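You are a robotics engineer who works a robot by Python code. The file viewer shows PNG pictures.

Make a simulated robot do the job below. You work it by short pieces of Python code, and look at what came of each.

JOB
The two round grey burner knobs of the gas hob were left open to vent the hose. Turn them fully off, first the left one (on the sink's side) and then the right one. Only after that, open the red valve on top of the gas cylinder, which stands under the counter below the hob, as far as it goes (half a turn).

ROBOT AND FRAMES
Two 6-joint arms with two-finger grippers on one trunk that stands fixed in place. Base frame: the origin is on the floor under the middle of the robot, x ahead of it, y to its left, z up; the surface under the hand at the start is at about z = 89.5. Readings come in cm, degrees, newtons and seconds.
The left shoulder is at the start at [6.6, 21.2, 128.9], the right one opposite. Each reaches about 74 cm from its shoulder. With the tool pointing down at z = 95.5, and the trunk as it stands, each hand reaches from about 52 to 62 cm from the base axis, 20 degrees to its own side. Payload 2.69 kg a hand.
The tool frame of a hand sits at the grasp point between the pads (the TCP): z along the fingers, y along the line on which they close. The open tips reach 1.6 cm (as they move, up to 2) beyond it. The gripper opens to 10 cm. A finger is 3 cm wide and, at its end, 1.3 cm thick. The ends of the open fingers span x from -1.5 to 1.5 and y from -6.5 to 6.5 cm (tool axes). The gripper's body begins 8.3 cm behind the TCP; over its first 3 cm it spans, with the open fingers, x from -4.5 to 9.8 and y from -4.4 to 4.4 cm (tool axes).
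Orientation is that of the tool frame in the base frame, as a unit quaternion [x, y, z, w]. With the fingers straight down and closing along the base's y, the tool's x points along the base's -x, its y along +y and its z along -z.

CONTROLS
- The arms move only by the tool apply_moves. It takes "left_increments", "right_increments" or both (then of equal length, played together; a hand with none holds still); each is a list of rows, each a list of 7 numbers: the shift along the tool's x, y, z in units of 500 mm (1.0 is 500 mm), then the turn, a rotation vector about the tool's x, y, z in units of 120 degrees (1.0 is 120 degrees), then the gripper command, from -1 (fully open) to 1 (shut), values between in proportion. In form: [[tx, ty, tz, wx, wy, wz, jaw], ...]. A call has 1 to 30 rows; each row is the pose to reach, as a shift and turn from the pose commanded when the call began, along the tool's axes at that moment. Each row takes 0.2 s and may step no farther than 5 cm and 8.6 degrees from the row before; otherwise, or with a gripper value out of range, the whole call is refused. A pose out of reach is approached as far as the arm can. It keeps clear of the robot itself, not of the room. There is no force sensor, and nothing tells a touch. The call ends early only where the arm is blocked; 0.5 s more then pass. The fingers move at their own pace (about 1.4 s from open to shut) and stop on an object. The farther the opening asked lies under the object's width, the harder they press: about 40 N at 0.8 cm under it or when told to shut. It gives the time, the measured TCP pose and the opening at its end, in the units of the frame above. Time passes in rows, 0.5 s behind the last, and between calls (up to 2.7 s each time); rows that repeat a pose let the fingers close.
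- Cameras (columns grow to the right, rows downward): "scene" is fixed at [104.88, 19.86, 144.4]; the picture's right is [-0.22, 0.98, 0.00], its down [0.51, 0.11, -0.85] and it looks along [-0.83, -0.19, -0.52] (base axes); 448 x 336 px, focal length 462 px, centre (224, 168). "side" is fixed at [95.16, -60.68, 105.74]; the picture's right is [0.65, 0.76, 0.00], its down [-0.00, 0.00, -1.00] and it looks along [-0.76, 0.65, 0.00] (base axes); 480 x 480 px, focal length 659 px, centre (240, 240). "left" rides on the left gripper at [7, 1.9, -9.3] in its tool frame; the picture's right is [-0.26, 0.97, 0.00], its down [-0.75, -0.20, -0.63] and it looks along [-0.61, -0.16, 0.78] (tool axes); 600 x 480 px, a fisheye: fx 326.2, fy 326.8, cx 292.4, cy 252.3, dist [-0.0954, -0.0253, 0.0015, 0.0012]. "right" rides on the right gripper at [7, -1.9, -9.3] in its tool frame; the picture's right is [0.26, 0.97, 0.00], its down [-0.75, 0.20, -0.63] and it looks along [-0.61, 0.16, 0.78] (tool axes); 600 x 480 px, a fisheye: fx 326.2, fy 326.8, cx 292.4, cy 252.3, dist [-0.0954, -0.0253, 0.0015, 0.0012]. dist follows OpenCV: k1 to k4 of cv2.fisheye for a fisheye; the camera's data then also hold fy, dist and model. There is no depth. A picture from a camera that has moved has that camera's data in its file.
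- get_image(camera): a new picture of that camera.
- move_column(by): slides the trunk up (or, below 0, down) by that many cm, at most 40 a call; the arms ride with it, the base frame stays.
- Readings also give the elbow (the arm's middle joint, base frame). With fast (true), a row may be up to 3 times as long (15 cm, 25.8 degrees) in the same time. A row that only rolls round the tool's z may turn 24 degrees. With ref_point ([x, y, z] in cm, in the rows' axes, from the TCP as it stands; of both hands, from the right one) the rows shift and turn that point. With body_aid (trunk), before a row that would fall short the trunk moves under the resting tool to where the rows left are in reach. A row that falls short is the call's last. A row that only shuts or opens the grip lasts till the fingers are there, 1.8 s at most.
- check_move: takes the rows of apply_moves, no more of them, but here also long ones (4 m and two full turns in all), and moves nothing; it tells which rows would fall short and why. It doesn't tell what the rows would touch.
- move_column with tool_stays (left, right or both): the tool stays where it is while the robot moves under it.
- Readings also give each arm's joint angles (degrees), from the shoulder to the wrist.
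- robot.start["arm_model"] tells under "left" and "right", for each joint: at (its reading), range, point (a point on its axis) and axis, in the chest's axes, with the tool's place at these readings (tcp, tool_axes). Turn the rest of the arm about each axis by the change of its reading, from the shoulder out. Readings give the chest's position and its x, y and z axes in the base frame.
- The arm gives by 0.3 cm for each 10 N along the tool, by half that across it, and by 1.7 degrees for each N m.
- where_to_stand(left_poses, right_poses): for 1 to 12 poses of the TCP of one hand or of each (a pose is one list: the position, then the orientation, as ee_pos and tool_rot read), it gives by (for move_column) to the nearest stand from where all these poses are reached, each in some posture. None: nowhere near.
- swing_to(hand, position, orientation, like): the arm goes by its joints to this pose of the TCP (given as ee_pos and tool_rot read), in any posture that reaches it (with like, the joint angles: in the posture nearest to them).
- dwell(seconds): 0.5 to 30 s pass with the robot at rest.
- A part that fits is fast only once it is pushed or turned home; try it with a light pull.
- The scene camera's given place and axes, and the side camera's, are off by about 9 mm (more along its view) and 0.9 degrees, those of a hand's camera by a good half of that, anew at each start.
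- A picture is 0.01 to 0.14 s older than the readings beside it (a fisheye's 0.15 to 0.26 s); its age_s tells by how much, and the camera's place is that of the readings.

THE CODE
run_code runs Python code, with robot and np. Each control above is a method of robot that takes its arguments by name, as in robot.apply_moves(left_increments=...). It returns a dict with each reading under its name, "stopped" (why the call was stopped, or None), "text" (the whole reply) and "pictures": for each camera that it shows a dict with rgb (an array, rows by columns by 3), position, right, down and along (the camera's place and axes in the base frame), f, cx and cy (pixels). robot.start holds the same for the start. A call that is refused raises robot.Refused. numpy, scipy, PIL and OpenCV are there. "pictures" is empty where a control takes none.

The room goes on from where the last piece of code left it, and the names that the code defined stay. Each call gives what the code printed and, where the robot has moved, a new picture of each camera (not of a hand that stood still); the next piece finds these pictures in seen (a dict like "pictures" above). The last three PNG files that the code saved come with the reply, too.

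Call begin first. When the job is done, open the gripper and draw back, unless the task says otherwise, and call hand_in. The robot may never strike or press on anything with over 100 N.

Request:
begin()

```text
The code runs in /workdir/runs/start0.
clock: 0.0
left_ee_pos: [27.13, 28.74, 114.46]
left_tool_rot: [0.0, 1.0, 0.0, 0.0]
left_opening: 10.01
left_joint angles: [-12.9, 135.6, 0.0, 130.8, -59.9, 51.7, -148.5]
left_elbow: [12.31, 41.78, 148.65]
right_ee_pos: [27.04, -28.68, 109.42]
right_tool_rot: [0.0, 1.0, 0.001, 0.0]
right_opening: 10.02
right_joint angles: [-29.6, 144.9, 0.0, 131.3, -62.5, 32.4, -148.0]
right_elbow: [17.04, -38.97, 149.09]
trunk travel left (down, up): [-84.7, 9.3]
chest position: [0.03, -0.09, 128.81]
chest axes: [[1.0, 0.0, -0.0001], [0.0, 1.0, 0.0], [0.0001, 0.0, 1.0]]
at 0 s; pictures: scene, right, left, side
```

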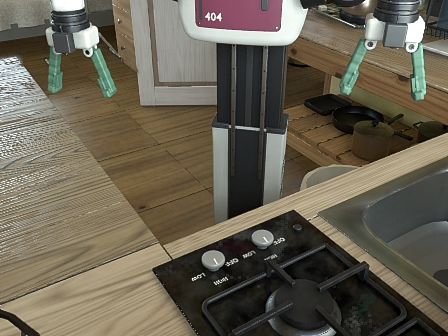

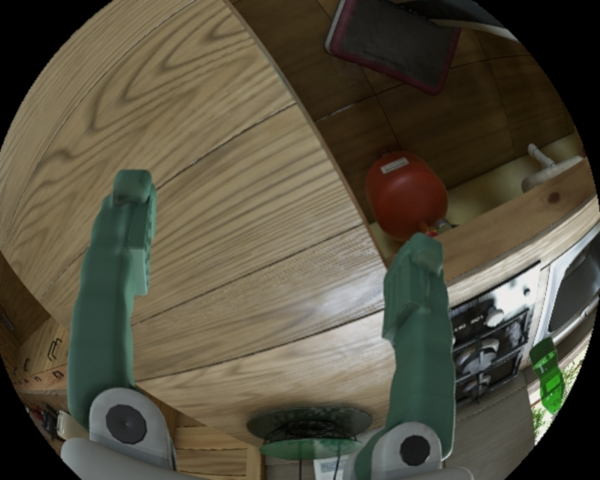

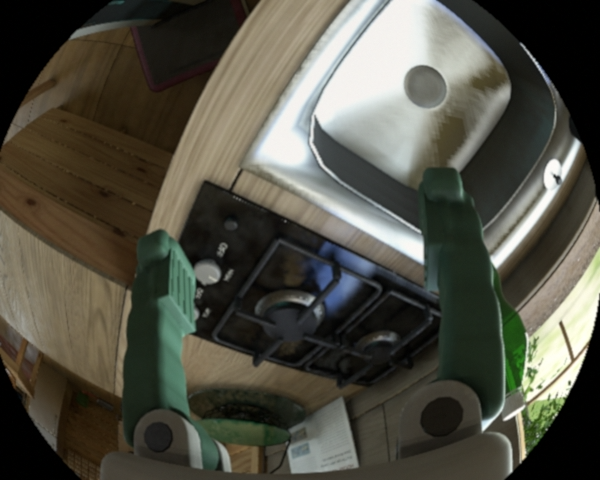

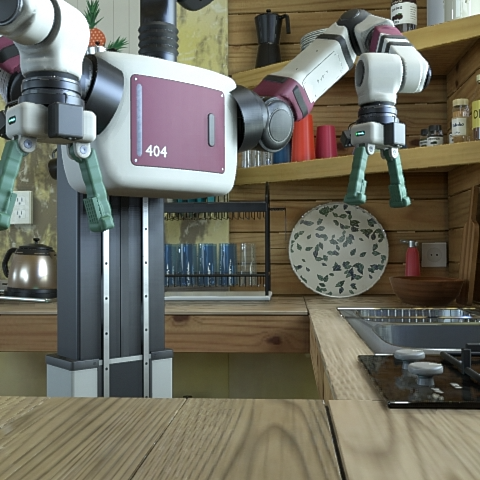

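```python
from PIL import Image
import cv2, json
s=robot.start
print(s.keys())
for k,v in s.items():
    if k not in('pictures','text'): print(k,v)
for c,p in s['pictures'].items():
    print(c,{k:(v if k!='rgb' else v.shape) for k,v in p.items()})
def up(p,name,box=None,scale=3):
    im=Image.fromarray(np.asarray(p['rgb']).astype('uint8'))
    if box: im=im.crop(box)
    im=im.resize((int(im.width*scale),int(im.height*scale)),Image.BICUBIC)
    im.save(name)
up(s['pictures']['scene'],'a.png',(130,180,390,336),5)
up(s['pictures']['right'],'b.png',(320,100,600,400),4)
up(s['pictures']['side'],'c.png',(320,300,480,420),7)
```

```text
dict_keys(['stopped', 'text', 'clock', 'left_ee_pos', 'left_tool_rot', 'left_opening', 'left_joint angles', 'left_elbow', 'right_ee_pos', 'right_tool_rot', 'right_opening', 'right_joint angles', 'right_elbow', 'trunk travel left (down, up)', 'chest position', 'chest axes', 'pictures', 'arm_model'])
stopped None
clock 0.0
left_ee_pos [27.13, 28.74, 114.46]
left_tool_rot [0.0, 1.0, 0.0, 0.0]
left_opening 10.01
left_joint angles [-12.9, 135.6, 0.0, 130.8, -59.9, 51.7, -148.5]
left_elbow [12.31, 41.78, 148.65]
right_ee_pos [27.04, -28.68, 109.42]
right_tool_rot [0.0, 1.0, 0.001, 0.0]
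right_opening 10.02
right_joint angles [-29.6, 144.9, 0.0, 131.3, -62.5, 32.4, -148.0]
right_elbow [17.04, -38.97, 149.09]
trunk travel left (down, up) [-84.7, 9.3]
chest position [0.03, -0.09, 128.81]
chest axes [[1.0, 0.0, -0.0001], [0.0, 1.0, 0.0], [0.0001, 0.0, 1.0]]
arm_model {'left': {'at': [-12.9, 135.56, 0.0, 130.76, -59.93, 51.67, -148.54], 'range': [[-66.0, 170.0], [-23.0, 147.0], [0.0, 0.0], [2.0, 144.0], [-164.0, 164.0], [-115.0, 115.0], [-172.0, 172.0]], 'point': [[6.99, 14.8, 0.01], [6.57, 21.21, 0.05], [7.48, 27.28, 6.12], [12.3, 41.63, 19.68], [19.31, 40.13, 16.09], [27.05, 28.73, 6.16], [27.05, 28.73, 0.66]], 'axis': [[0.0, -0.9553, -0.2955], [0.9748, 0.066, -0.2131], [0.0, 0.0, 0.0], [-0.1963, 0.7075, -0.6789], [-0.6692, 0.4094, 0.6201], [0.5219, 0.853, 0.0], [0.0, 0.0, 1.0]], 'slides': [False, False, False, False, False, False, False], 'tcp': [27.05, 28.73, -14.34], 'tool_axes': [[-1.0, 0.0, 0.0], [0.0, 1.0, 0.0], [0.0, 0.0, -1.0]]}, 'right': {'at': [-29.56, 144.94, 0.0, 131.26, -62.48, 32.43, -148.0], 'range': [[-66.0, 170.0], [-23.0, 147.0], [0.0, 0.0], [2.0, 144.0], [-164.0, 164.0], [-115.0, 115.0], [-172.0, 172.0]], 'point': [[6.99, -14.8, 0.01], [6.05, -21.15, 0.24], [8.66, -26.31, 6.65], [17.13, -38.75, 20.3], [22.76, -38.11, 14.63], [27.03, -28.73, 1.13], [27.03, -28.73, -4.37]], 'axis': [[0.0, -0.9553, 0.2955], [-0.8699, 0.1458, 0.4712], [0.0, 0.0, 0.0], [0.39, 0.7882, 0.4761], [0.4548, 0.2847, -0.8439], [-0.5298, 0.8481, 0.0006], [0.0, 0.0007, -1.0]], 'slides': [False, False, False, False, False, False, False], 'tcp': [27.03, -28.72, -19.37], 'tool_axes': [[-1.0, 0.0001, 0.0], [0.0001, 1.0, 0.0007], [0.0, 0.0007, -1.0]]}}
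scene {'position': array([104.88,  19.86, 144.4 ]), 'right': array([-0.2214,  0.9752,  0.    ]), 'down': array([ 0.5062,  0.1149, -0.8547]), 'along': array([-0.8335, -0.1892, -0.5191]), 'f': 461.6, 'cx': 224.0, 'cy': 168.0, 'age_s': 0.032, 'rgb': (336, 448, 3)}
right {'position': array([ 20.03, -30.7 , 118.82]), 'right': array([-2.585e-01,  9.660e-01, -5.000e-04]), 'down': array([0.7504, 0.2011, 0.6297]), 'along': array([ 0.6084,  0.1623, -0.7768]), 'f': 326.2, 'cx': 292.4, 'cy': 252.3, 'fy': 326.8, 'dist': array([-0.0954, -0.0253,  0.0015,  0.0012]), 'model': 'fisheye', 'age_s': 0.176, 'rgb': (480, 600, 3)}
left {'position': array([ 20.07,  30.69, 123.73]), 'right': array([ 2.582e-01,  9.661e-01, -8.000e-04]), 'down': array([ 0.7512, -0.2002,  0.629 ]), 'along': array([ 0.6076, -0.163 , -0.7774]), 'f': 326.2, 'cx': 292.4, 'cy': 252.3, 'fy': 326.8, 'dist': array([-0.0954, -0.0253,  0.0015,  0.0012]), 'model': 'fisheye', 'age_s': 0.18, 'rgb': (480, 600, 3)}
side {'position': array([ 95.16, -60.68, 105.74]), 'right': array([0.6538, 0.7566, 0.    ]), 'down': array([-0.003 ,  0.0026, -1.    ]), 'along': array([-0.7566,  0.6538,  0.004 ]), 'f': 659.4, 'cx': 240.0, 'cy': 240.0, 'age_s': 0.035, 'rgb': (480, 480, 3)}
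at 0 s; pictures: a.png, b.png, c.png
```

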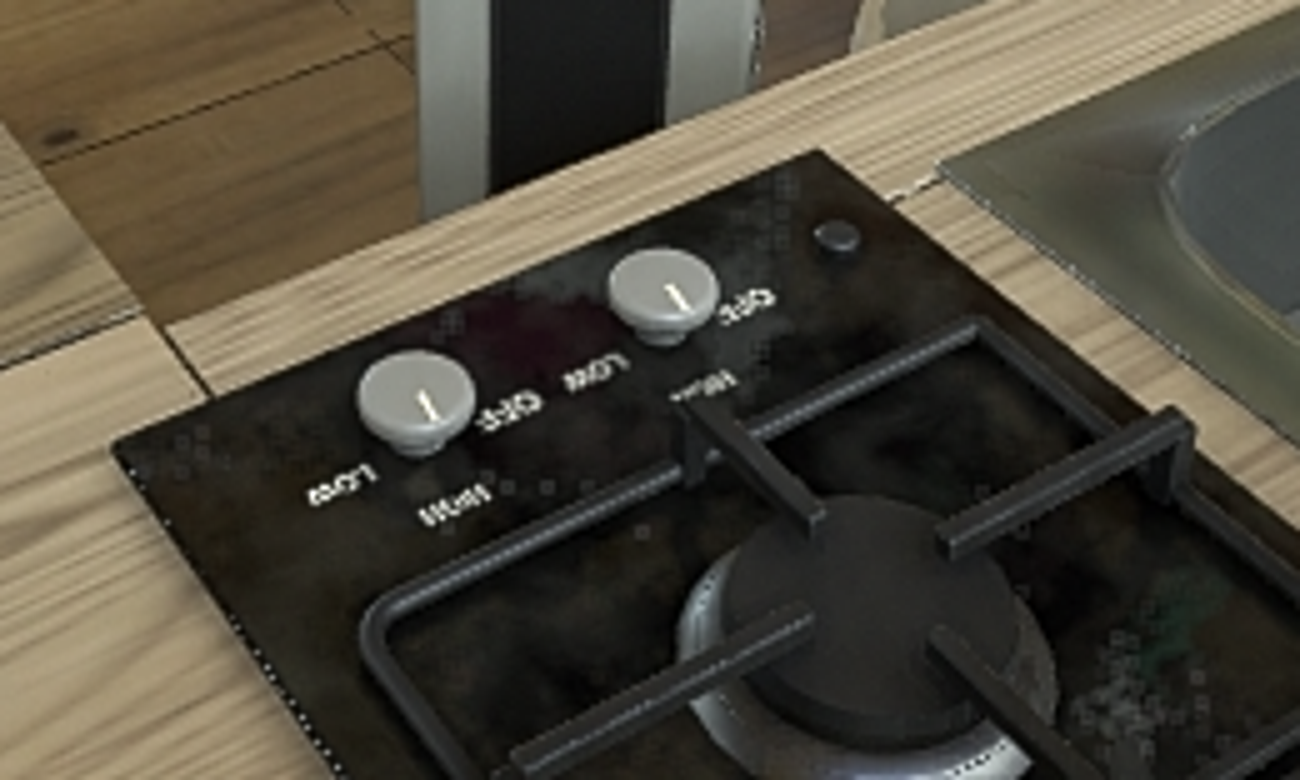

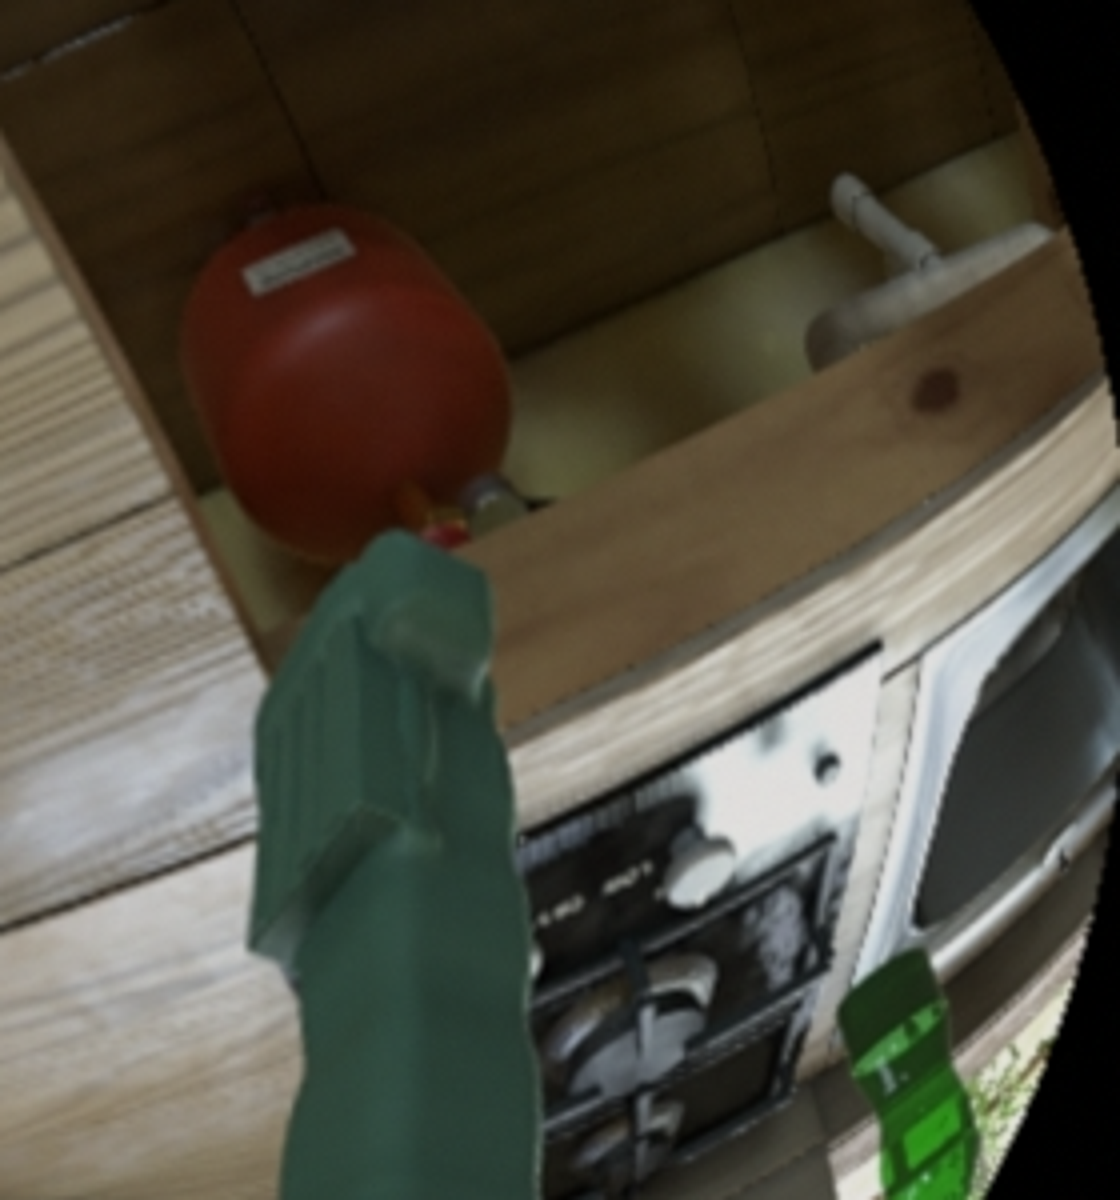

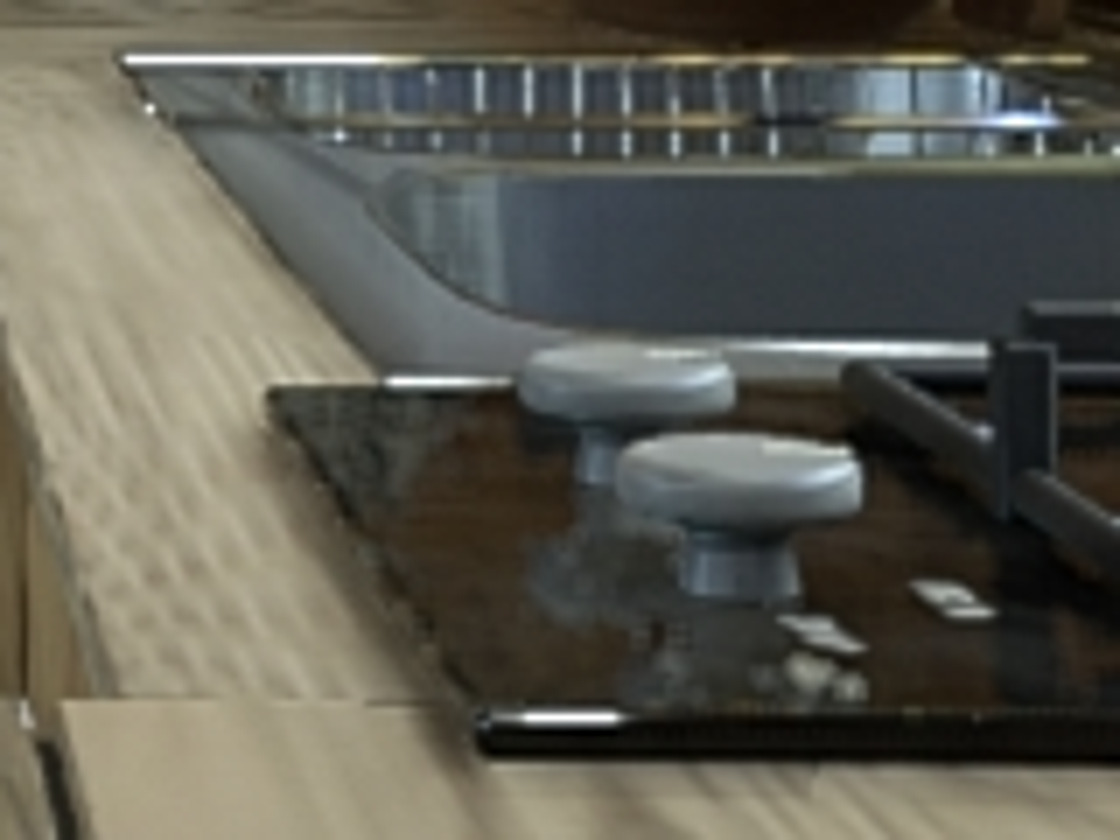

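```python
from scipy.spatial.transform import Rotation as R
def ray(p,u,v):
    if p.get('model')=='fisheye':
        K=np.array([[p['f'],0,p['cx']],[0,p['fy'],p['cy']],[0,0,1.]])
        xd=(u-p['cx'])/p['f']; yd=(v-p['cy'])/p['fy']
        td=np.hypot(xd,yd); k=p['dist']; t=td
        for _ in range(50):
            f=t*(1+k[0]*t**2+k[1]*t**4+k[2]*t**6+k[3]*t**8)-td
            df=1+3*k[0]*t**2+5*k[1]*t**4+7*k[2]*t**6+9*k[3]*t**8
            t-=f/df
        if td<1e-9: d=np.array([0,0,1.])
        else: d=np.array([np.sin(t)*xd/td,np.sin(t)*yd/td,np.cos(t)])
    else:
        d=np.array([(u-p['cx'])/p['f'],(v-p['cy'])/p['f'],1.])
    d=d[0]*np.asarray(p['right'])+d[1]*np.asarray(p['down'])+d[2]*np.asarray(p['along'])
    return np.asarray(p['position'],float),d/np.linalg.norm(d)
def proj(p,X):
    X=np.asarray(X,float)
    d=X-np.asarray(p['position'])
    x=d@np.asarray(p['right']);y=d@np.asarray(p['down']);z=d@np.asarray(p['along'])
    if p.get('model')=='fisheye':
        r=np.hypot(x,y); t=np.arctan2(r,z);k=p['dist']
        td=t*(1+k[0]*t**2+k[1]*t**4+k[2]*t**6+k[3]*t**8)
        return np.stack([p['cx']+p['f']*td*x/np.maximum(r,1e-9),p['cy']+p['fy']*td*y/np.maximum(r,1e-9)],-1)
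    return np.stack([p['cx']+p['f']*x/z,p['cy']+p['f']*y/z],-1)
def onz(p,u,v,z):
    o,d=ray(p,u,v); return o+d*(z-o[2])/d[2]
def tri(obs):
    A=np.zeros((3,3));b=np.zeros(3);rs=[]
    for p,u,v in obs:
        o,d=ray(p,u,v);M=np.eye(3)-np.outer(d,d);A+=M;b+=M@o;rs.append((o,M))
    X=np.linalg.solve(A,b)
    return X,[round(float(np.linalg.norm(M@(X-o))),2) for o,M in rs]
np.set_printoptions(precision=2,suppress=True)
P0=s['pictures']
print('left knob',tri([(P0['scene'],130+663/5,180+285/5),(P0['side'],320+627/7,300+362/7),(P0['left'],207,272)]))
print('right knob',tri([(P0['scene'],130+416/5,180+392/5),(P0['side'],320+740/7,300+455/7)]))
print('hob corner L',tri([(P0['scene'],130+820/5,180+150/5),(P0['side'],320+270/7,300+392/7),(P0['left'],205,181)]))
print('hob corner R',tri([(P0['scene'],130+112/5,180+443/5),(P0['side'],320+478/7,300+715/7)]))
for uv in [(163,245),(448,140),(20,57),(0,305)]:
    print(uv,onz(P0['scene'],*uv,89.5))
for uv in [(225,0),(300,100),(385,268),(440,290),(598,200)]:
    print(uv,onz(P0['right'],*uv,89.5))
for z in (50,55,60,65,70): print(z,onz(P0['right'],320+445/4,100+538/4,z))
up(P0['left'],'a.png',None,2)
up(P0['right'],'b.png',None,2)
up(P0['side'],'c.png',None,2)
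```

```text
left knob (array([44.12, 12.56, 92.55]), [0.95, 1.1, 0.52])
right knob (array([50.54,  5.82, 92.1 ]), [0.86, 0.86])
hob corner L (array([32.48, 16.79, 90.23]), [1.29, 1.32, 0.69])
hob corner R (array([52.6 , -4.11, 89.7 ]), [0.84, 0.84])
(163, 245) [45.16 -4.94 89.5 ]
(448, 140) [-9.28 52.41 89.5 ]
(20, 57) [-45.23 -93.56  89.5 ]
(0, 305) [ 63.97 -24.78  89.5 ]
(225, 0) [ 16.53 -37.9   89.5 ]
(300, 100) [ 25.72 -28.48  89.5 ]
(385, 268) [ 42.43 -12.73  89.5 ]
(440, 290) [44.22 -2.37 89.5 ]
(598, 200) [14.49 30.41 89.5 ]
50 [57.54 19.88 50.  ]
55 [54.82 16.2  55.  ]
60 [52.09 12.53 60.  ]
65 [49.37  8.86 65.  ]
70 [46.64  5.18 70.  ]
at 0 s; pictures: a.png, b.png, c.png
```

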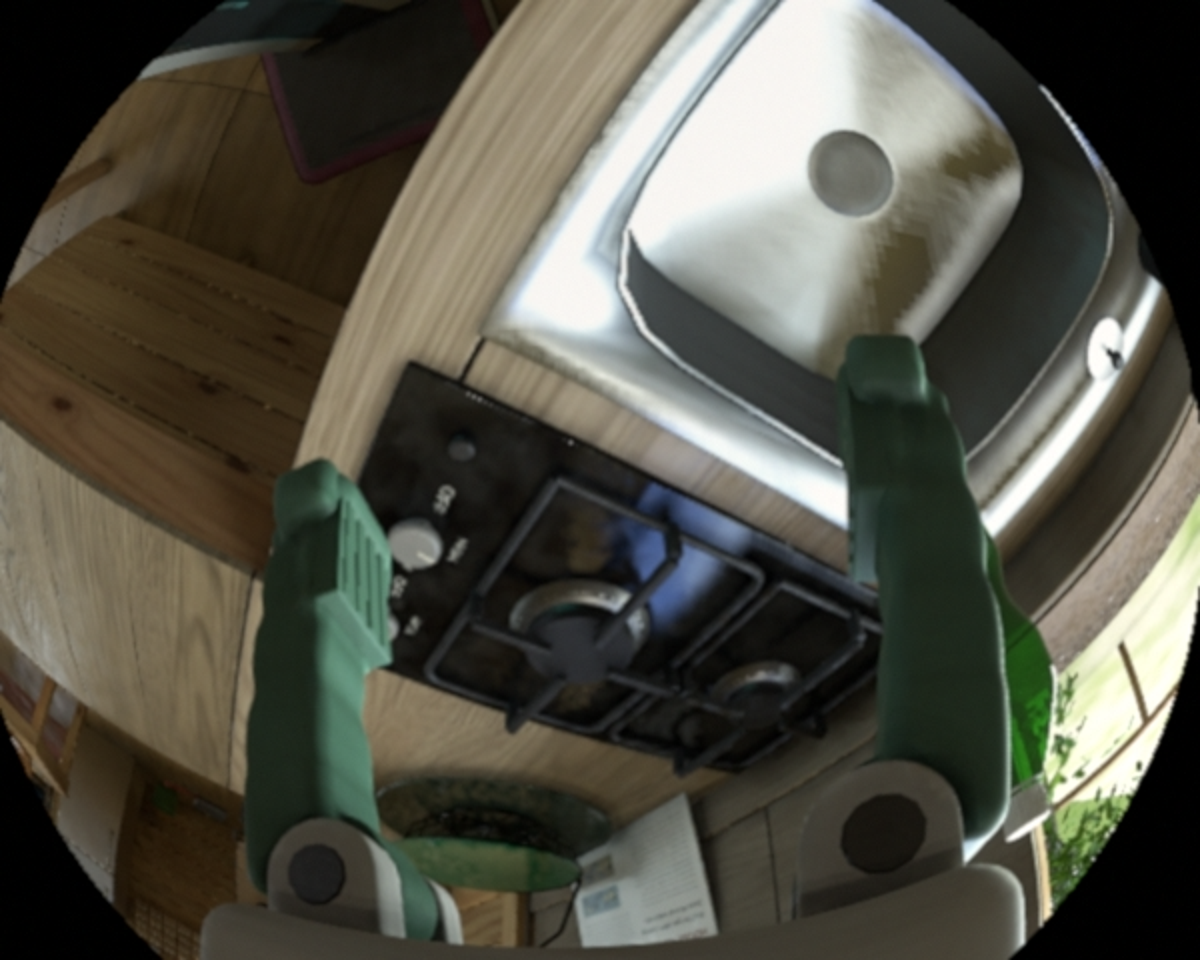

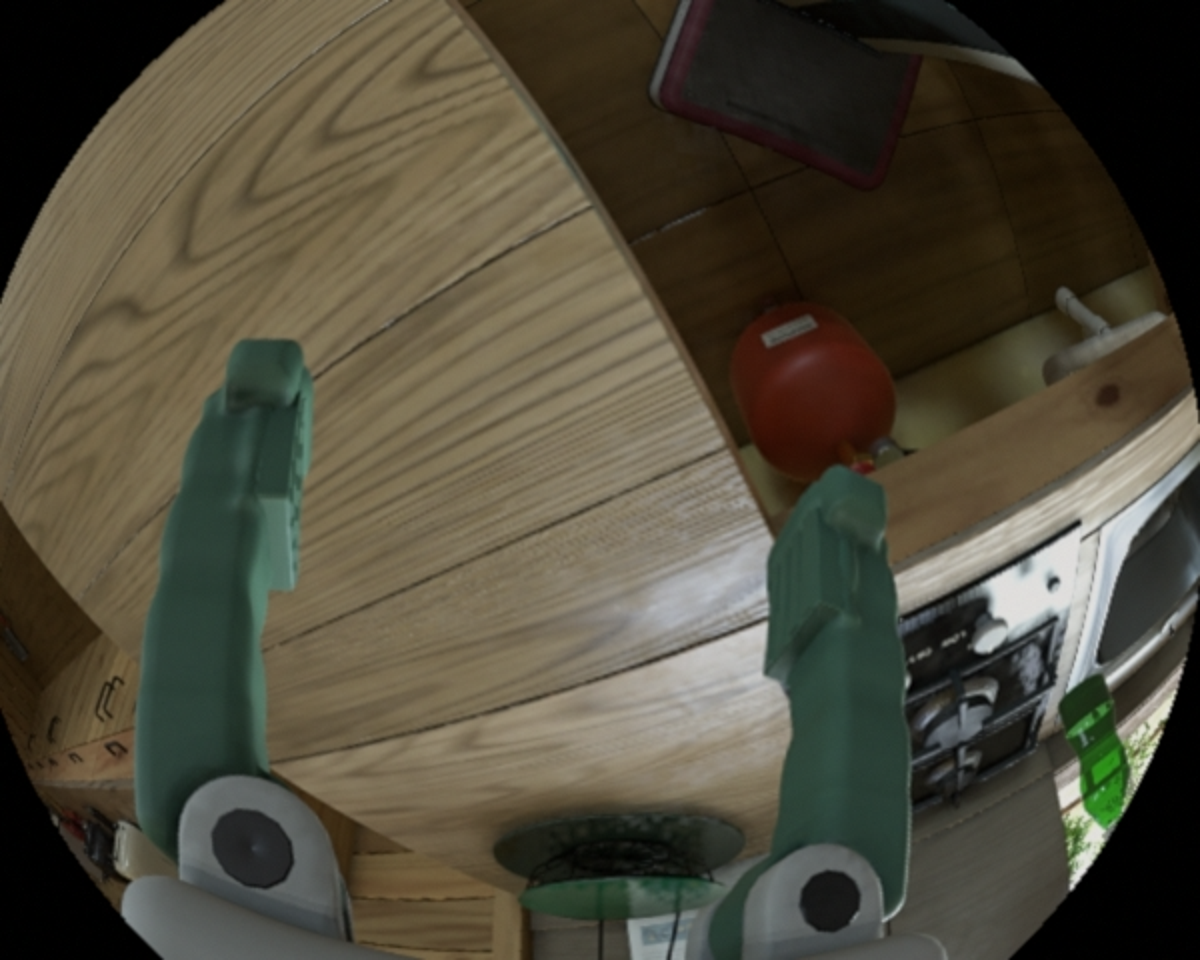

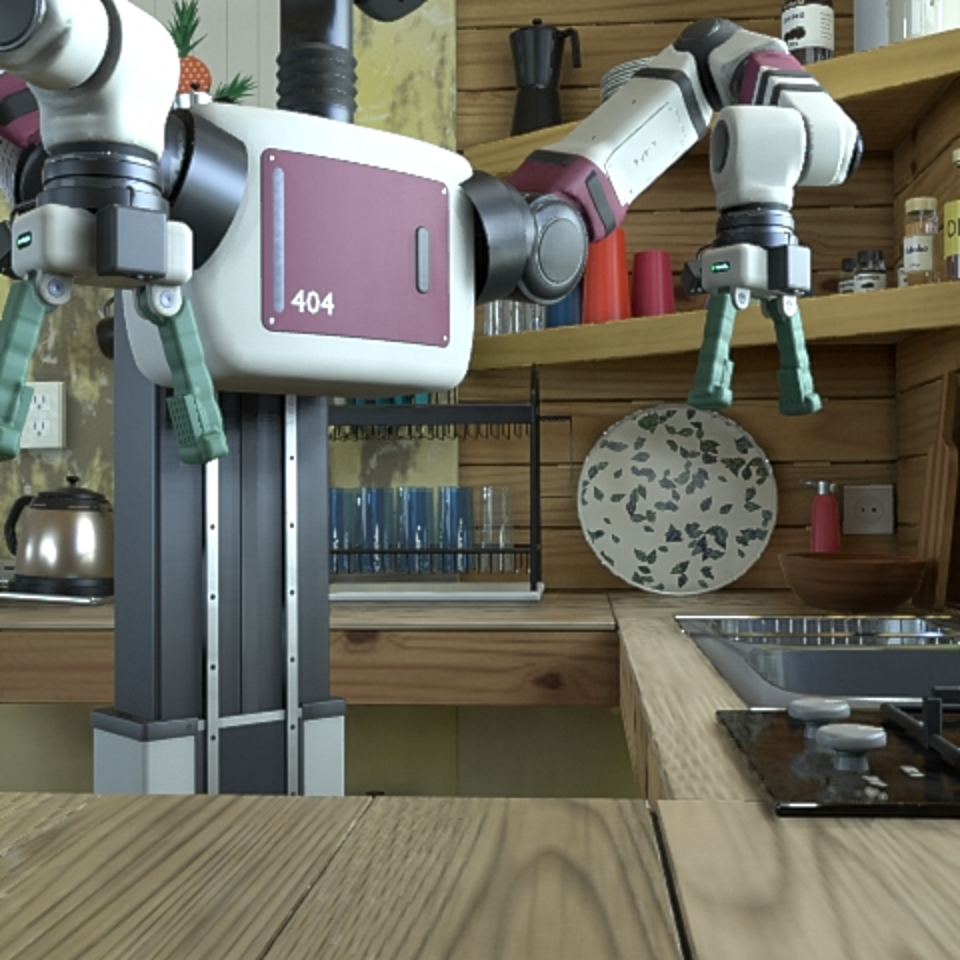

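```python
from scipy.spatial.transform import Slerp
state=dict(robot.start)
jaw={'left':-1.0,'right':-1.0}
Q0=R.from_quat([0,1,0,0])
def down(yaw): return R.from_euler('z',yaw,degrees=True)*Q0
def pose(h): return np.array(state[h+'_ee_pos'],float),R.from_quat(state[h+'_tool_rot'])
def jw(op): return float(np.clip(1-op/5.0,-1,1))
def upd(r,show=True):
    global state
    state.update({k:v for k,v in r.items() if k!='pictures'})
    if show:
        print('t',r.get('clock'),'stopped',r.get('stopped'))
        for h in('left','right'):
            print(' ',h,state[h+'_ee_pos'],state[h+'_tool_rot'],'op',state[h+'_opening'],'q',state[h+'_joint angles'],'elb',state[h+'_elbow'])
        print('  chest',state['chest position'])
    return r
def mkrows(h,wps,step=3.0,rstep=6.0,j=None):
    p0,R0=pose(h); rows=[]; pa,Ra=p0,R0
    j=jaw[h] if j is None else j
    for pb,Rb in wps:
        pb=np.array(pb,float)
        ang=np.degrees((Ra.inv()*Rb).magnitude())
        n=max(1,int(np.ceil(max(np.linalg.norm(pb-pa)/step,ang/rstep))))
        rv=(Ra.inv()*Rb).as_rotvec()
        for i in range(1,n+1):
            p=pa+(pb-pa)*i/n; Rr=Ra*R.from_rotvec(rv*i/n)
            rows.append(list(R0.inv().apply(p-p0)/50)+list(np.degrees((R0.inv()*Rr).as_rotvec())/120)+[j])
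        pa,Ra=pb,Rb
    return [[float(x) for x in r] for r in rows]
def go(h,p,Rr=None,step=3.0,rstep=6.0,j=None,show=True,**kw):
    if Rr is None: Rr=pose(h)[1]
    if j is not None: jaw[h]=j
    while True:
        rows=mkrows(h,[(p,Rr)],step,rstep)
        last=len(rows)<=30
        r=robot.apply_moves(**{h+'_increments':rows[:30]},**kw)
        upd(r,show and (last or r['stopped']))
        if last or r['stopped']: return r
def chk(h,wps,step=4.0,rstep=8.0):
    rows=mkrows(h,wps,step,rstep)
    if len(rows)>30: rows=[rows[int(round(i))] for i in np.linspace(0,len(rows)-1,30)]
    r=robot.check_move(**{h+'_increments':rows}); print(r['text']); return r
def grip(h,j,n=1):
    jaw[h]=j
    return upd(robot.apply_moves(**{h+'_increments':[[0,0,0,0,0,0,j]]*n}))
def pic(c):
    return robot.get_image(camera=c)['pictures'][c]
KL=np.array([44.1,12.6,92.5]);KR=np.array([50.5,5.8,92.5])
chk('left',[(KL+[0,0,12],down(0)),(KL,down(0)),(KL,down(100))])
chk('left',[(KR+[0,0,12],down(0)),(KR,down(0)),(KR,down(100))])
r=go('left',KL+[0,0,13],down(0))
print(r['text']); print(r['pictures'].keys())
```

```text
left hand would fall short: row 1, 2, 3, 4, 5, 6, 7, 8, 9, 10, 11, 12, 13, 14, 15, 16, 17, 18, 19, 20, 21, 22, 23 (row 1: joint 2 at its end (1 is at the shoulder); short by 1.3 cm and 0.0 degrees; no clear posture reaches the last pose from here; it does with the tool turned by [-15.0, -3.0, 0.0] degrees about the base axes; with body_aid the robot looks for a place from which the rows are in reach)
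left hand would fall short: row 1, 2, 3, 4, 5, 6, 7, 8, 9, 10, 11, 12, 13, 14, 15, 16, 17, 18, 19, 20, 21, 22, 23, 24, 25 (row 1: joint 2 at its end (1 is at the shoulder); short by 1.4 cm and 0.0 degrees; no clear posture reaches the last pose from here; it does with the tool turned by [-15.0, -3.0, 0.0] degrees about the base axes; with body_aid the robot looks for a place from which the rows are in reach)
t 1.1 stopped None
  left [28.67, 27.28, 113.76] [0.0, 1.0, 0.0, 0.0] op 10.01 q [-20.3, 146.8, 0.0, 129.7, -51.2, 40.1, -154.5] elb [15.32, 37.36, 151.09]
  right [27.05, -28.65, 109.42] [0.0, 1.0, 0.001, 0.0] op 10.02 q [-29.6, 145.0, 0.0, 131.2, -62.4, 32.4, -148.0] elb [17.23, -38.63, 149.12]
  chest [0.03, -0.07, 128.81]
clock: 1.1
left_ee_pos: [28.67, 27.28, 113.76]
left_tool_rot: [0.0, 1.0, 0.0, 0.0]
left_opening: 10.01
left_joint angles: [-20.3, 146.8, 0.0, 129.7, -51.2, 40.1, -154.5]
left_elbow: [15.32, 37.36, 151.09]
left hand out of reach, approached as far as the arm can: row 1 (row 1: joint 2 at its end (1 is at the shoulder); short by 0.5 cm and 0.0 degrees)
right_ee_pos: [27.05, -28.65, 109.42]
right_tool_rot: [0.0, 1.0, 0.001, 0.0]
right_opening: 10.02
right_joint angles: [-29.6, 145.0, 0.0, 131.2, -62.4, 32.4, -148.0]
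right_elbow: [17.23, -38.63, 149.12]
left joints allow a turn about the tool's z of: [10.0, -320.0]
trunk travel left (down, up): [-84.7, 9.3]
chest position: [0.03, -0.07, 128.81]
chest axes: [[1.0, 0.0, -0.0001], [0.0, 1.0, -0.0002], [0.0001, 0.0002, 1.0]]
dict_keys([])
at 1 s; pictures: scene, left, side
```

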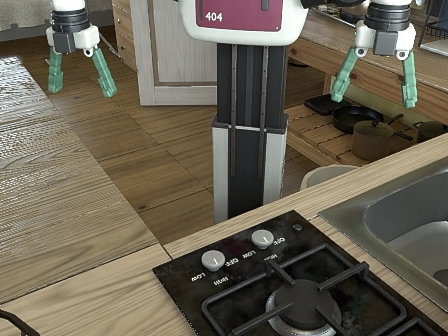

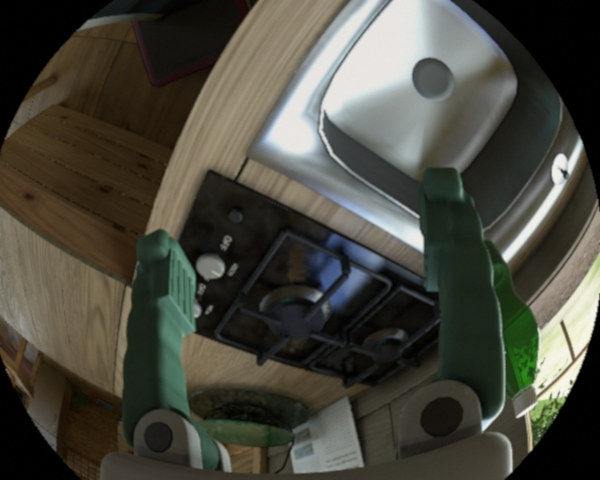

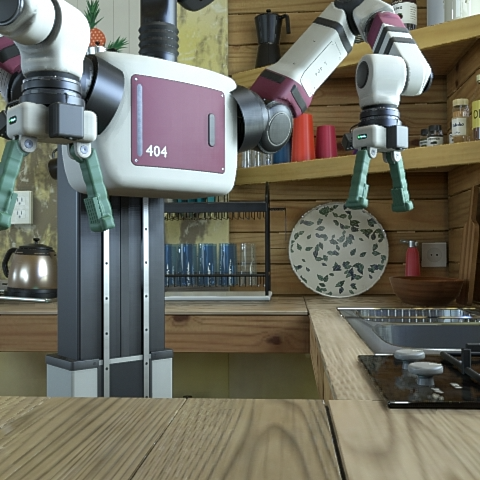

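```python
from scipy.optimize import least_squares
AM=robot.start['arm_model']
IDX=[0,1,3,4,5,6]
def fk(h,q,chest=None):
    m=AM[h]; chest=np.array(state['chest position'] if chest is None else chest,float)
    Rm=np.eye(3);t=np.zeros(3);pts=[]
    for i in range(7):
        a=np.array(m['axis'][i]);p=np.array(m['point'][i])
        pts.append(Rm@p+t+chest)
        if np.linalg.norm(a)<.5: continue
        a=a/np.linalg.norm(a)
        Ri=R.from_rotvec(a*np.radians(q[i]-m['at'][i])).as_matrix()
        t=Rm@(p-Ri@p)+t; Rm=Rm@Ri
    tcp=Rm@np.array(m['tcp'])+t+chest
    Rt=Rm@np.array(m['tool_axes']).T
    return tcp,R.from_matrix(Rt),np.array(pts)
def ik1(h,p,Rr,q0,chest=None,lim=True):
    rg=np.array(AM[h]['range'])[IDX]
    def f(x):
        q=np.zeros(7);q[IDX]=x
        t,Rt,_=fk(h,q,chest)
        return np.r_[t-p,20*(Rt*Rr.inv()).as_rotvec()]
    x0=np.array(q0,float)[IDX]
    if lim:
        x0=np.clip(x0,rg[:,0]+1e-3,rg[:,1]-1e-3)
        r=least_squares(f,x0,bounds=(rg[:,0],rg[:,1]),max_nfev=60)
    else: r=least_squares(f,x0,max_nfev=60)
    q=np.zeros(7);q[IDX]=r.x
    return q,np.linalg.norm(r.fun)
def ikall(h,p,Rr,chest=None,n=25):
    rg=np.array(AM[h]['range']);rng=np.random.default_rng(0);out=[]
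    for k in range(n):
        q,e=ik1(h,np.array(p,float),Rr,rng.uniform(rg[:,0],rg[:,1]+1e-9),chest)
        if e<0.1 and not any(np.abs(q-o).max()<3 for o in out): out.append(q)
    return out
for h in('left','right'):
    t,Rt,pts=fk(h,state[h+'_joint angles']);print(t,Rt.as_quat(),pts)
import time;t0=time.time()
for h in('left','right'):
  for name,K in(('KL',KL),('KR',KR)):
    for cz in (110,120,129,138):
        sol=ikall(h,K,down(45),[0,0,cz],12)
        print(h,name,cz,[(np.round(q).astype(int).tolist(),np.round(fk(h,q,[0,0,cz])[2][3]).tolist()) for q in sol])
print(time.time()-t0)
```

```text
[ 28.61  27.17 113.6 ] [ 0.  1.  0. -0.] [[  7.02  14.73 128.82]
 [  6.36  21.12 128.93]
 [  8.27  25.94 135.83]
 [ 15.3   37.48 151.  ]
 [ 21.79  36.75 146.35]
 [ 28.62  27.17 134.1 ]
 [ 28.62  27.17 128.6 ]]
[ 27.09 -28.8  109.44] [0. 1. 0. 0.] [[  7.02 -14.87 128.82]
 [  6.08 -21.22 129.05]
 [  8.7  -26.37 135.46]
 [ 17.18 -38.8  149.12]
 [ 22.81 -38.17 143.45]
 [ 27.09 -28.8  129.94]
 [ 27.09 -28.8  124.44]]
left KL 110 []
left KL 120 []
left KL 129 []
left KL 138 []
left KR 110 []
left KR 120 []
left KR 129 []
left KR 138 [([46, -16, 0, 36, -7, -80, 70], [28.0, 10.0, 120.0])]
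right KL 110 []
right KL 120 []
right KL 129 []
right KL 138 []
right KR 110 []
right KR 120 []
right KR 129 []
right KR 138 []
14.218887090682983
at 1 s; pictures: none, as the robot has not moved
```

```python
def rotm(a,th):
    K=np.array([[0,-a[2],a[1]],[a[2],0,-a[0]],[-a[1],a[0],0]])
    return np.eye(3)+np.sin(th)[:,None,None]*K+(1-np.cos(th))[:,None,None]*(K@K)
def fkv(h,Q):
    # Q (N,7) deg; chest frame
    m=AM[h];N=len(Q);Rm=np.tile(np.eye(3),(N,1,1));t=np.zeros((N,3));pts=[];axs=[]
    for i in range(7):
        a=np.array(m['axis'][i]);p=np.array(m['point'][i])
        pts.append(Rm@p+t)
        if np.linalg.norm(a)<.5: axs.append(np.zeros((N,3)));continue
        a=a/np.linalg.norm(a);axs.append(Rm@a)
        Ri=rotm(a,np.radians(Q[:,i]-m['at'][i]))
        t=np.einsum('nij,nj->ni',Rm,p-Ri@p)+t;Rm=Rm@Ri
    tcp=Rm@np.array(m['tcp'])+t
    Rt=Rm@R.from_matrix(np.array(m['tool_axes']).T).as_matrix()
    return tcp,Rt,np.stack(pts,1),np.stack(axs,1)
def ikv(h,Pc,Rt,Q,it=60):
    rg=np.array(AM[h]['range']);Q=Q.copy();W=20.
    for k in range(it):
        t,Rm,pts,axs=fkv(h,Q)
        e=np.concatenate([Pc-t,W*R.from_matrix(Rt@Rm.transpose(0,2,1)).as_rotvec()],1)
        J=np.concatenate([np.cross(axs,t[:,None]-pts),W*axs],2).transpose(0,2,1)
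        lam=4.0 if k<it//2 else 0.1
        dq=np.degrees(np.einsum('nji,nj->ni',J,np.linalg.solve(J@J.transpose(0,2,1)+lam*np.eye(6),e[...,None])[...,0]))
        mx=np.abs(dq).max(1,keepdims=True);dq*=np.minimum(1,25/np.maximum(mx,1e-9))
        Q=np.clip(Q+dq,rg[:,0],rg[:,1])
    t,Rm,pts,axs=fkv(h,Q)
    e=np.concatenate([Pc-t,W*R.from_matrix(Rt@Rm.transpose(0,2,1)).as_rotvec()],1)
    return Q,np.linalg.norm(e,axis=1)
def ikall(h,p,Rr,cz=None,n=120):
    cz=state['chest position'][2] if cz is None else cz
    rg=np.array(AM[h]['range']);rng=np.random.default_rng(0)
    Q=rng.uniform(rg[:,0],rg[:,1]+1e-9,(n,7))
    Q,e=ikv(h,np.tile(np.array(p,float)-[0.03,-0.08,cz],(n,1)),np.tile(Rr.as_matrix(),(n,1,1)),Q)
    out=[]
    for q in Q[e<0.1]:
        if not any(np.abs(q-o).max()<3 for o in out): out.append(q)
    return out
t0=time.time()
for h in('left','right'):
  for name,K in(('KL',KL),('KR',KR)):
    for cz in (80,90,100,105,110,115,120,125,129,133,138):
        sol=ikall(h,K,down(45),cz)
        if sol: print(h,name,cz,[(np.round(q).astype(int).tolist(),np.round(fk(h,q,[0,0,cz])[2][3]).tolist()) for q in sol])
print(time.time()-t0)
for h in('left','right'):
  for name,K in(('KL',KL),('KR',KR)):
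    ps=[list(map(float,np.r_[K+[0,0,dz],down(y).as_quat()])) for dz,y in((0,0),(0,45),(0,90),(5,0))]
    try: print(h,name,robot.where_to_stand(**{h+'_poses':ps})['text'])
    except Exception as e: print(e)
```

```text
left KL 129 [([27, -18, 0, 89, -16, -115, 54], [21.0, 11.0, 105.0])]
left KL 133 [([25, -17, 0, 83, -15, -106, 55], [20.0, 12.0, 109.0])]
left KL 138 [([23, -16, 0, 73, -13, -95, 57], [20.0, 12.0, 113.0])]
left KR 125 [([46, -18, 0, 67, -9, -111, 67], [27.0, 9.0, 107.0])]
left KR 129 [([44, -18, 0, 61, -9, -103, 67], [27.0, 10.0, 110.0])]
left KR 133 [([43, -17, 0, 53, -9, -94, 67], [27.0, 10.0, 114.0])]
left KR 138 [([46, -16, 0, 36, -7, -80, 69], [28.0, 10.0, 120.0])]
5.592054605484009
left KL by: None
left KR by: None
right KL by: None
right KR by: None
at 1 s; pictures: scene, side
```

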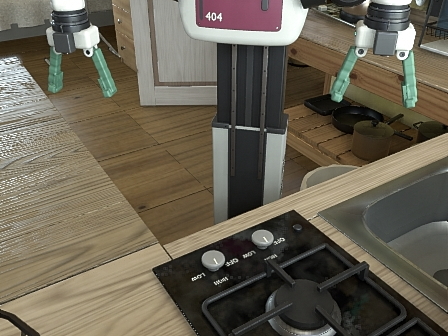

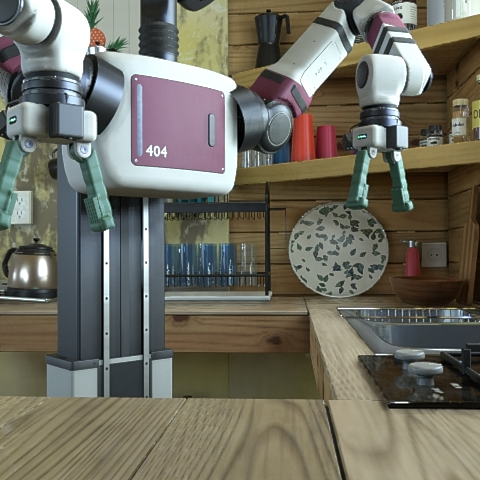

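```python
def lean(phi,tau,camup=True):
    # wrist lies towards azimuth phi from the TCP, tilt tau from vertical; closing axis horizontal
    ph,ta=np.radians(phi),np.radians(tau)
    u=np.array([np.cos(ph),np.sin(ph),0]);z=-(u*np.sin(ta)+np.array([0,0,1])*np.cos(ta))
    x=-u*np.cos(ta)+np.array([0,0,1])*np.sin(ta)
    if not camup: x=-x
    y=np.cross(z,x)
    return R.from_matrix(np.c_[x,y,z])
def wts(h,poses):
    ps=[list(map(float,np.r_[p,Rr.as_quat()])) for p,Rr in poses]
    return robot.where_to_stand(**{h+'_poses':ps})
t0=time.time()
r=wts('left',[(KL,lean(90,20))]);print(r,time.time()-t0)
for name,K in(('KL',KL),('KR',KR)):
    for tau in (10,20,30):
        print(name,tau,[(phi,wts('left',[(K+[0,0,.5],lean(phi,tau))]).get('by')) for phi in (30,60,90,120,150,180)],time.time()-t0)
```

```text
{'stopped': None, 'text': 'by: 0.0', 'by': 0.0, 'pictures': {}} 0.1626884937286377
KL 10 [(30, None), (60, None), (90, 0.0), (120, 0.0), (150, None), (180, None)] 1.229156494140625
KL 20 [(30, None), (60, 0.0), (90, 0.0), (120, 0.0), (150, 0.0), (180, None)] 2.341439723968506
KL 30 [(30, None), (60, 0.0), (90, 0.0), (120, 0.0), (150, 0.0), (180, None)] 3.3419442176818848
KR 10 [(30, None), (60, 0.0), (90, 0.0), (120, None), (150, None), (180, None)] 4.355129718780518
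KR 20 [(30, None), (60, -10.0), (90, -10.0), (120, -10.0), (150, None), (180, None)] 5.375552177429199
KR 30 [(30, None), (60, -10.0), (90, -10.0), (120, -10.0), (150, None), (180, None)] 6.476761102676392
at 1 s; pictures: scene, side
```

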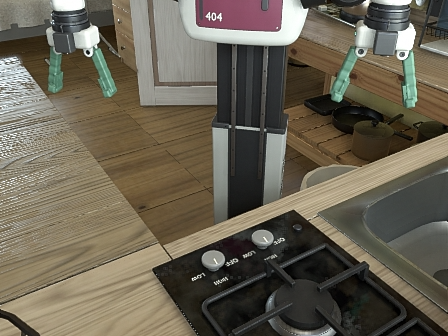

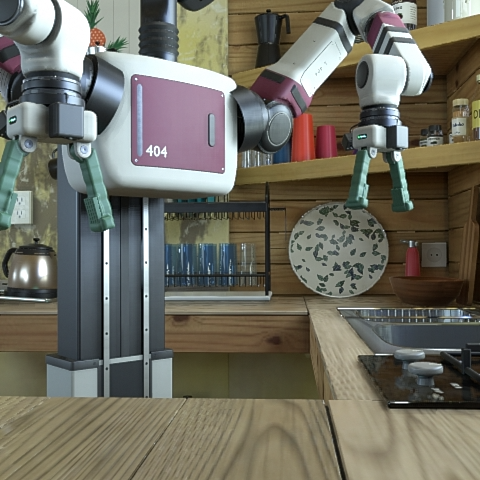

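```python
def ikbatch(h,poses,czs,n=30):
    rg=np.array(AM[h]['range']);rng=np.random.default_rng(0)
    Ps=np.repeat(np.array([np.array(p,float)-[0.03,-0.08,cz] for (p,_),cz in zip(poses,czs)]),n,0)
    Rs=np.repeat(np.array([r.as_matrix() for _,r in poses]),n,0)
    Q=rng.uniform(rg[:,0],rg[:,1]+1e-9,(len(Ps),7))
    Q,e=ikv(h,Ps,Rs,Q,50);res=[]
    for i in range(len(poses)):
        out=[]
        for q in Q[i*n:(i+1)*n][e[i*n:(i+1)*n]<0.1]:
            if not any(np.abs(q-o).max()<3 for o in out): out.append(q)
        res.append(out)
    return res
t0=time.time()
for name,K in(('KL',KL),('KR',KR)):
  for cz in (110,119,129):
    keys=[(tau,phi) for tau in (10,20,30) for phi in (45,60,90,120,135,150)]
    res=ikbatch('left',[(K+[0,0,.5],lean(phi,tau)) for tau,phi in keys],[cz]*len(keys))
    for k,o in zip(keys,res):
        if o: print(name,cz,k,[np.round(q[IDX]).astype(int).tolist() for q in o])
print(time.time()-t0)
```

```text
KL 110 (30, 120) [[39, 27, 110, -120, 115, -20]]
KL 119 (30, 90) [[32, 22, 92, -123, 112, -64]]
KL 119 (30, 120) [[25, 22, 107, -131, 106, -33]]
KL 119 (30, 135) [[23, 19, 114, -140, 106, -19]]
KL 119 (30, 150) [[21, 15, 120, -151, 110, -8]]
KL 129 (10, 90) [[26, 9, 90, -158, 113, -77]]
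KL 129 (10, 120) [[23, 8, 95, -162, 111, -48], [23, -15, 99, -6, -114, 129]]
KL 129 (10, 135) [[22, -17, 99, -10, -112, 142]]
KL 129 (10, 150) [[21, -19, 99, -15, -110, 155]]
KL 129 (20, 60) [[32, 13, 75, -146, 113, -107]]
KL 129 (20, 90) [[25, 14, 86, -144, 106, -77]]
KL 129 (20, 120) [[19, 12, 97, -150, 102, -47], [19, -12, 106, 6, -111, 131]]
KL 129 (20, 135) [[17, 10, 102, -156, 101, -33], [17, -16, 107, -2, -107, 141]]
KL 129 (20, 150) [[15, -20, 107, -11, -103, 152]]
KL 129 (30, 45) [[38, 14, 57, -141, 114, -125]]
KL 129 (30, 60) [[33, 16, 65, -136, 110, -110]]
KL 129 (30, 90) [[23, 17, 81, -132, 100, -79], [22, 1, 101, 36, -114, 113]]
KL 129 (30, 120) [[15, 15, 97, -140, 91, -49], [14, -7, 111, 19, -106, 133]]
KL 129 (30, 135) [[11, 13, 104, -148, 90, -35], [11, -13, 113, 7, -101, 141]]
KL 129 (30, 150) [[8, -21, 113, -6, -95, 149], [9, 8, 110, -159, 90, -21]]
KR 110 (30, 90) [[54, 15, 75, -128, 115, -59]]
KR 110 (30, 120) [[48, 13, 93, -137, 113, -28]]
KR 110 (30, 135) [[46, 11, 100, -146, 115, -15]]
KR 119 (20, 90) [[47, 8, 74, -146, 112, -68]]
KR 119 (20, 120) [[41, 6, 87, -154, 111, -39]]
KR 119 (20, 135) [[40, 4, 92, -160, 112, -25]]
KR 119 (20, 150) [[38, -22, 96, -12, -113, 165]]
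KR 119 (30, 45) [[62, 10, 36, -140, 113, -120]]
KR 119 (30, 60) [[55, 11, 50, -136, 112, -102]]
KR 119 (30, 90) [[44, 12, 72, -135, 106, -69]]
KR 119 (30, 120) [[36, 9, 90, -145, 103, -38], [36, -12, 103, 15, -114, 144]]
KR 119 (30, 135) [[34, 6, 98, -154, 103, -25], [33, -18, 105, 1, -110, 152]]
KR 129 (10, 45) [[48, -12, 58, 6, -107, 68]]
KR 129 (10, 60) [[46, -13, 62, 6, -107, 83], [46, 2, 56, -164, 103, -106]]
KR 129 (10, 90) [[41, -14, 69, 2, -105, 111]]
KR 129 (10, 120) [[38, -17, 74, -4, -103, 139]]
KR 129 (10, 135) [[37, -19, 75, -8, -101, 153]]
KR 129 (10, 150) [[36, -20, 75, -12, -100, 167]]
KR 129 (20, 45) [[55, 5, 35, -154, 99, -125], [53, -7, 49, 21, -107, 69]]
KR 129 (20, 60) [[49, 6, 45, -152, 99, -109], [47, -7, 59, 20, -107, 83]]
KR 129 (20, 90) [[39, -10, 75, 15, -105, 111], [40, 6, 63, -152, 97, -78]]
KR 129 (20, 120) [[33, 3, 77, -159, 95, -48], [32, -15, 83, 3, -100, 137]]
KR 129 (20, 135) [[30, -19, 85, -5, -97, 149]]
KR 129 (20, 150) [[28, -22, 85, -13, -93, 162]]
KR 129 (30, 45) [[62, -2, 28, 34, -100, 64]]
KR 129 (30, 60) [[50, -2, 53, 34, -106, 83], [53, 9, 31, -141, 95, -115]]
KR 129 (30, 90) [[38, 9, 60, -140, 92, -81], [36, -5, 78, 29, -103, 112]]
KR 129 (30, 120) [[28, 5, 79, -150, 87, -50], [27, -13, 90, 12, -96, 135]]
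KR 129 (30, 135) [[24, 2, 87, -159, 85, -35], [24, -18, 93, 1, -91, 146]]
1.1126809120178223
at 1 s; pictures: none, as the robot has not moved
```

```python
r=go('left',[27.5,30,114.5],down(0),show=False)
r=go('left',[27.5,30,114.5],down(75))
print(r['text'])
pL1=pic('left')
up(pL1,'a.png',None,2)
```

```text
t 5.0 stopped None
  left [27.56, 30.17, 114.55] [-0.607, 0.794, 0.001, 0.0] op 10.01 q [-11.6, 131.0, 0.0, 128.4, -62.2, 56.5, -74.5] elb [11.9, 43.18, 147.01]
  right [27.0, -28.76, 109.38] [0.0, 1.0, 0.001, 0.0] op 10.02 q [-29.6, 145.0, 0.0, 131.2, -62.4, 32.4, -148.0] elb [17.19, -38.76, 149.13]
  chest [0.02, -0.01, 128.81]
clock: 5.0
left_ee_pos: [27.56, 30.17, 114.55]
left_tool_rot: [-0.607, 0.794, 0.001, 0.0]
left_opening: 10.01
left_joint angles: [-11.6, 131.0, 0.0, 128.4, -62.2, 56.5, -74.5]
left_elbow: [11.9, 43.18, 147.01]
right_ee_pos: [27.0, -28.76, 109.38]
right_tool_rot: [0.0, 1.0, 0.001, 0.0]
right_opening: 10.02
right_joint angles: [-29.6, 145.0, 0.0, 131.2, -62.4, 32.4, -148.0]
right_elbow: [17.19, -38.76, 149.13]
left joints allow a turn about the tool's z of: [90.0, -240.0]
trunk travel left (down, up): [-84.7, 9.3]
chest position: [0.02, -0.01, 128.81]
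chest axes: [[1.0, 0.0, -0.0001], [0.0, 1.0, 0.0], [0.0001, 0.0, 1.0]]
at 5 s; pictures: scene, left, side, a.png
```

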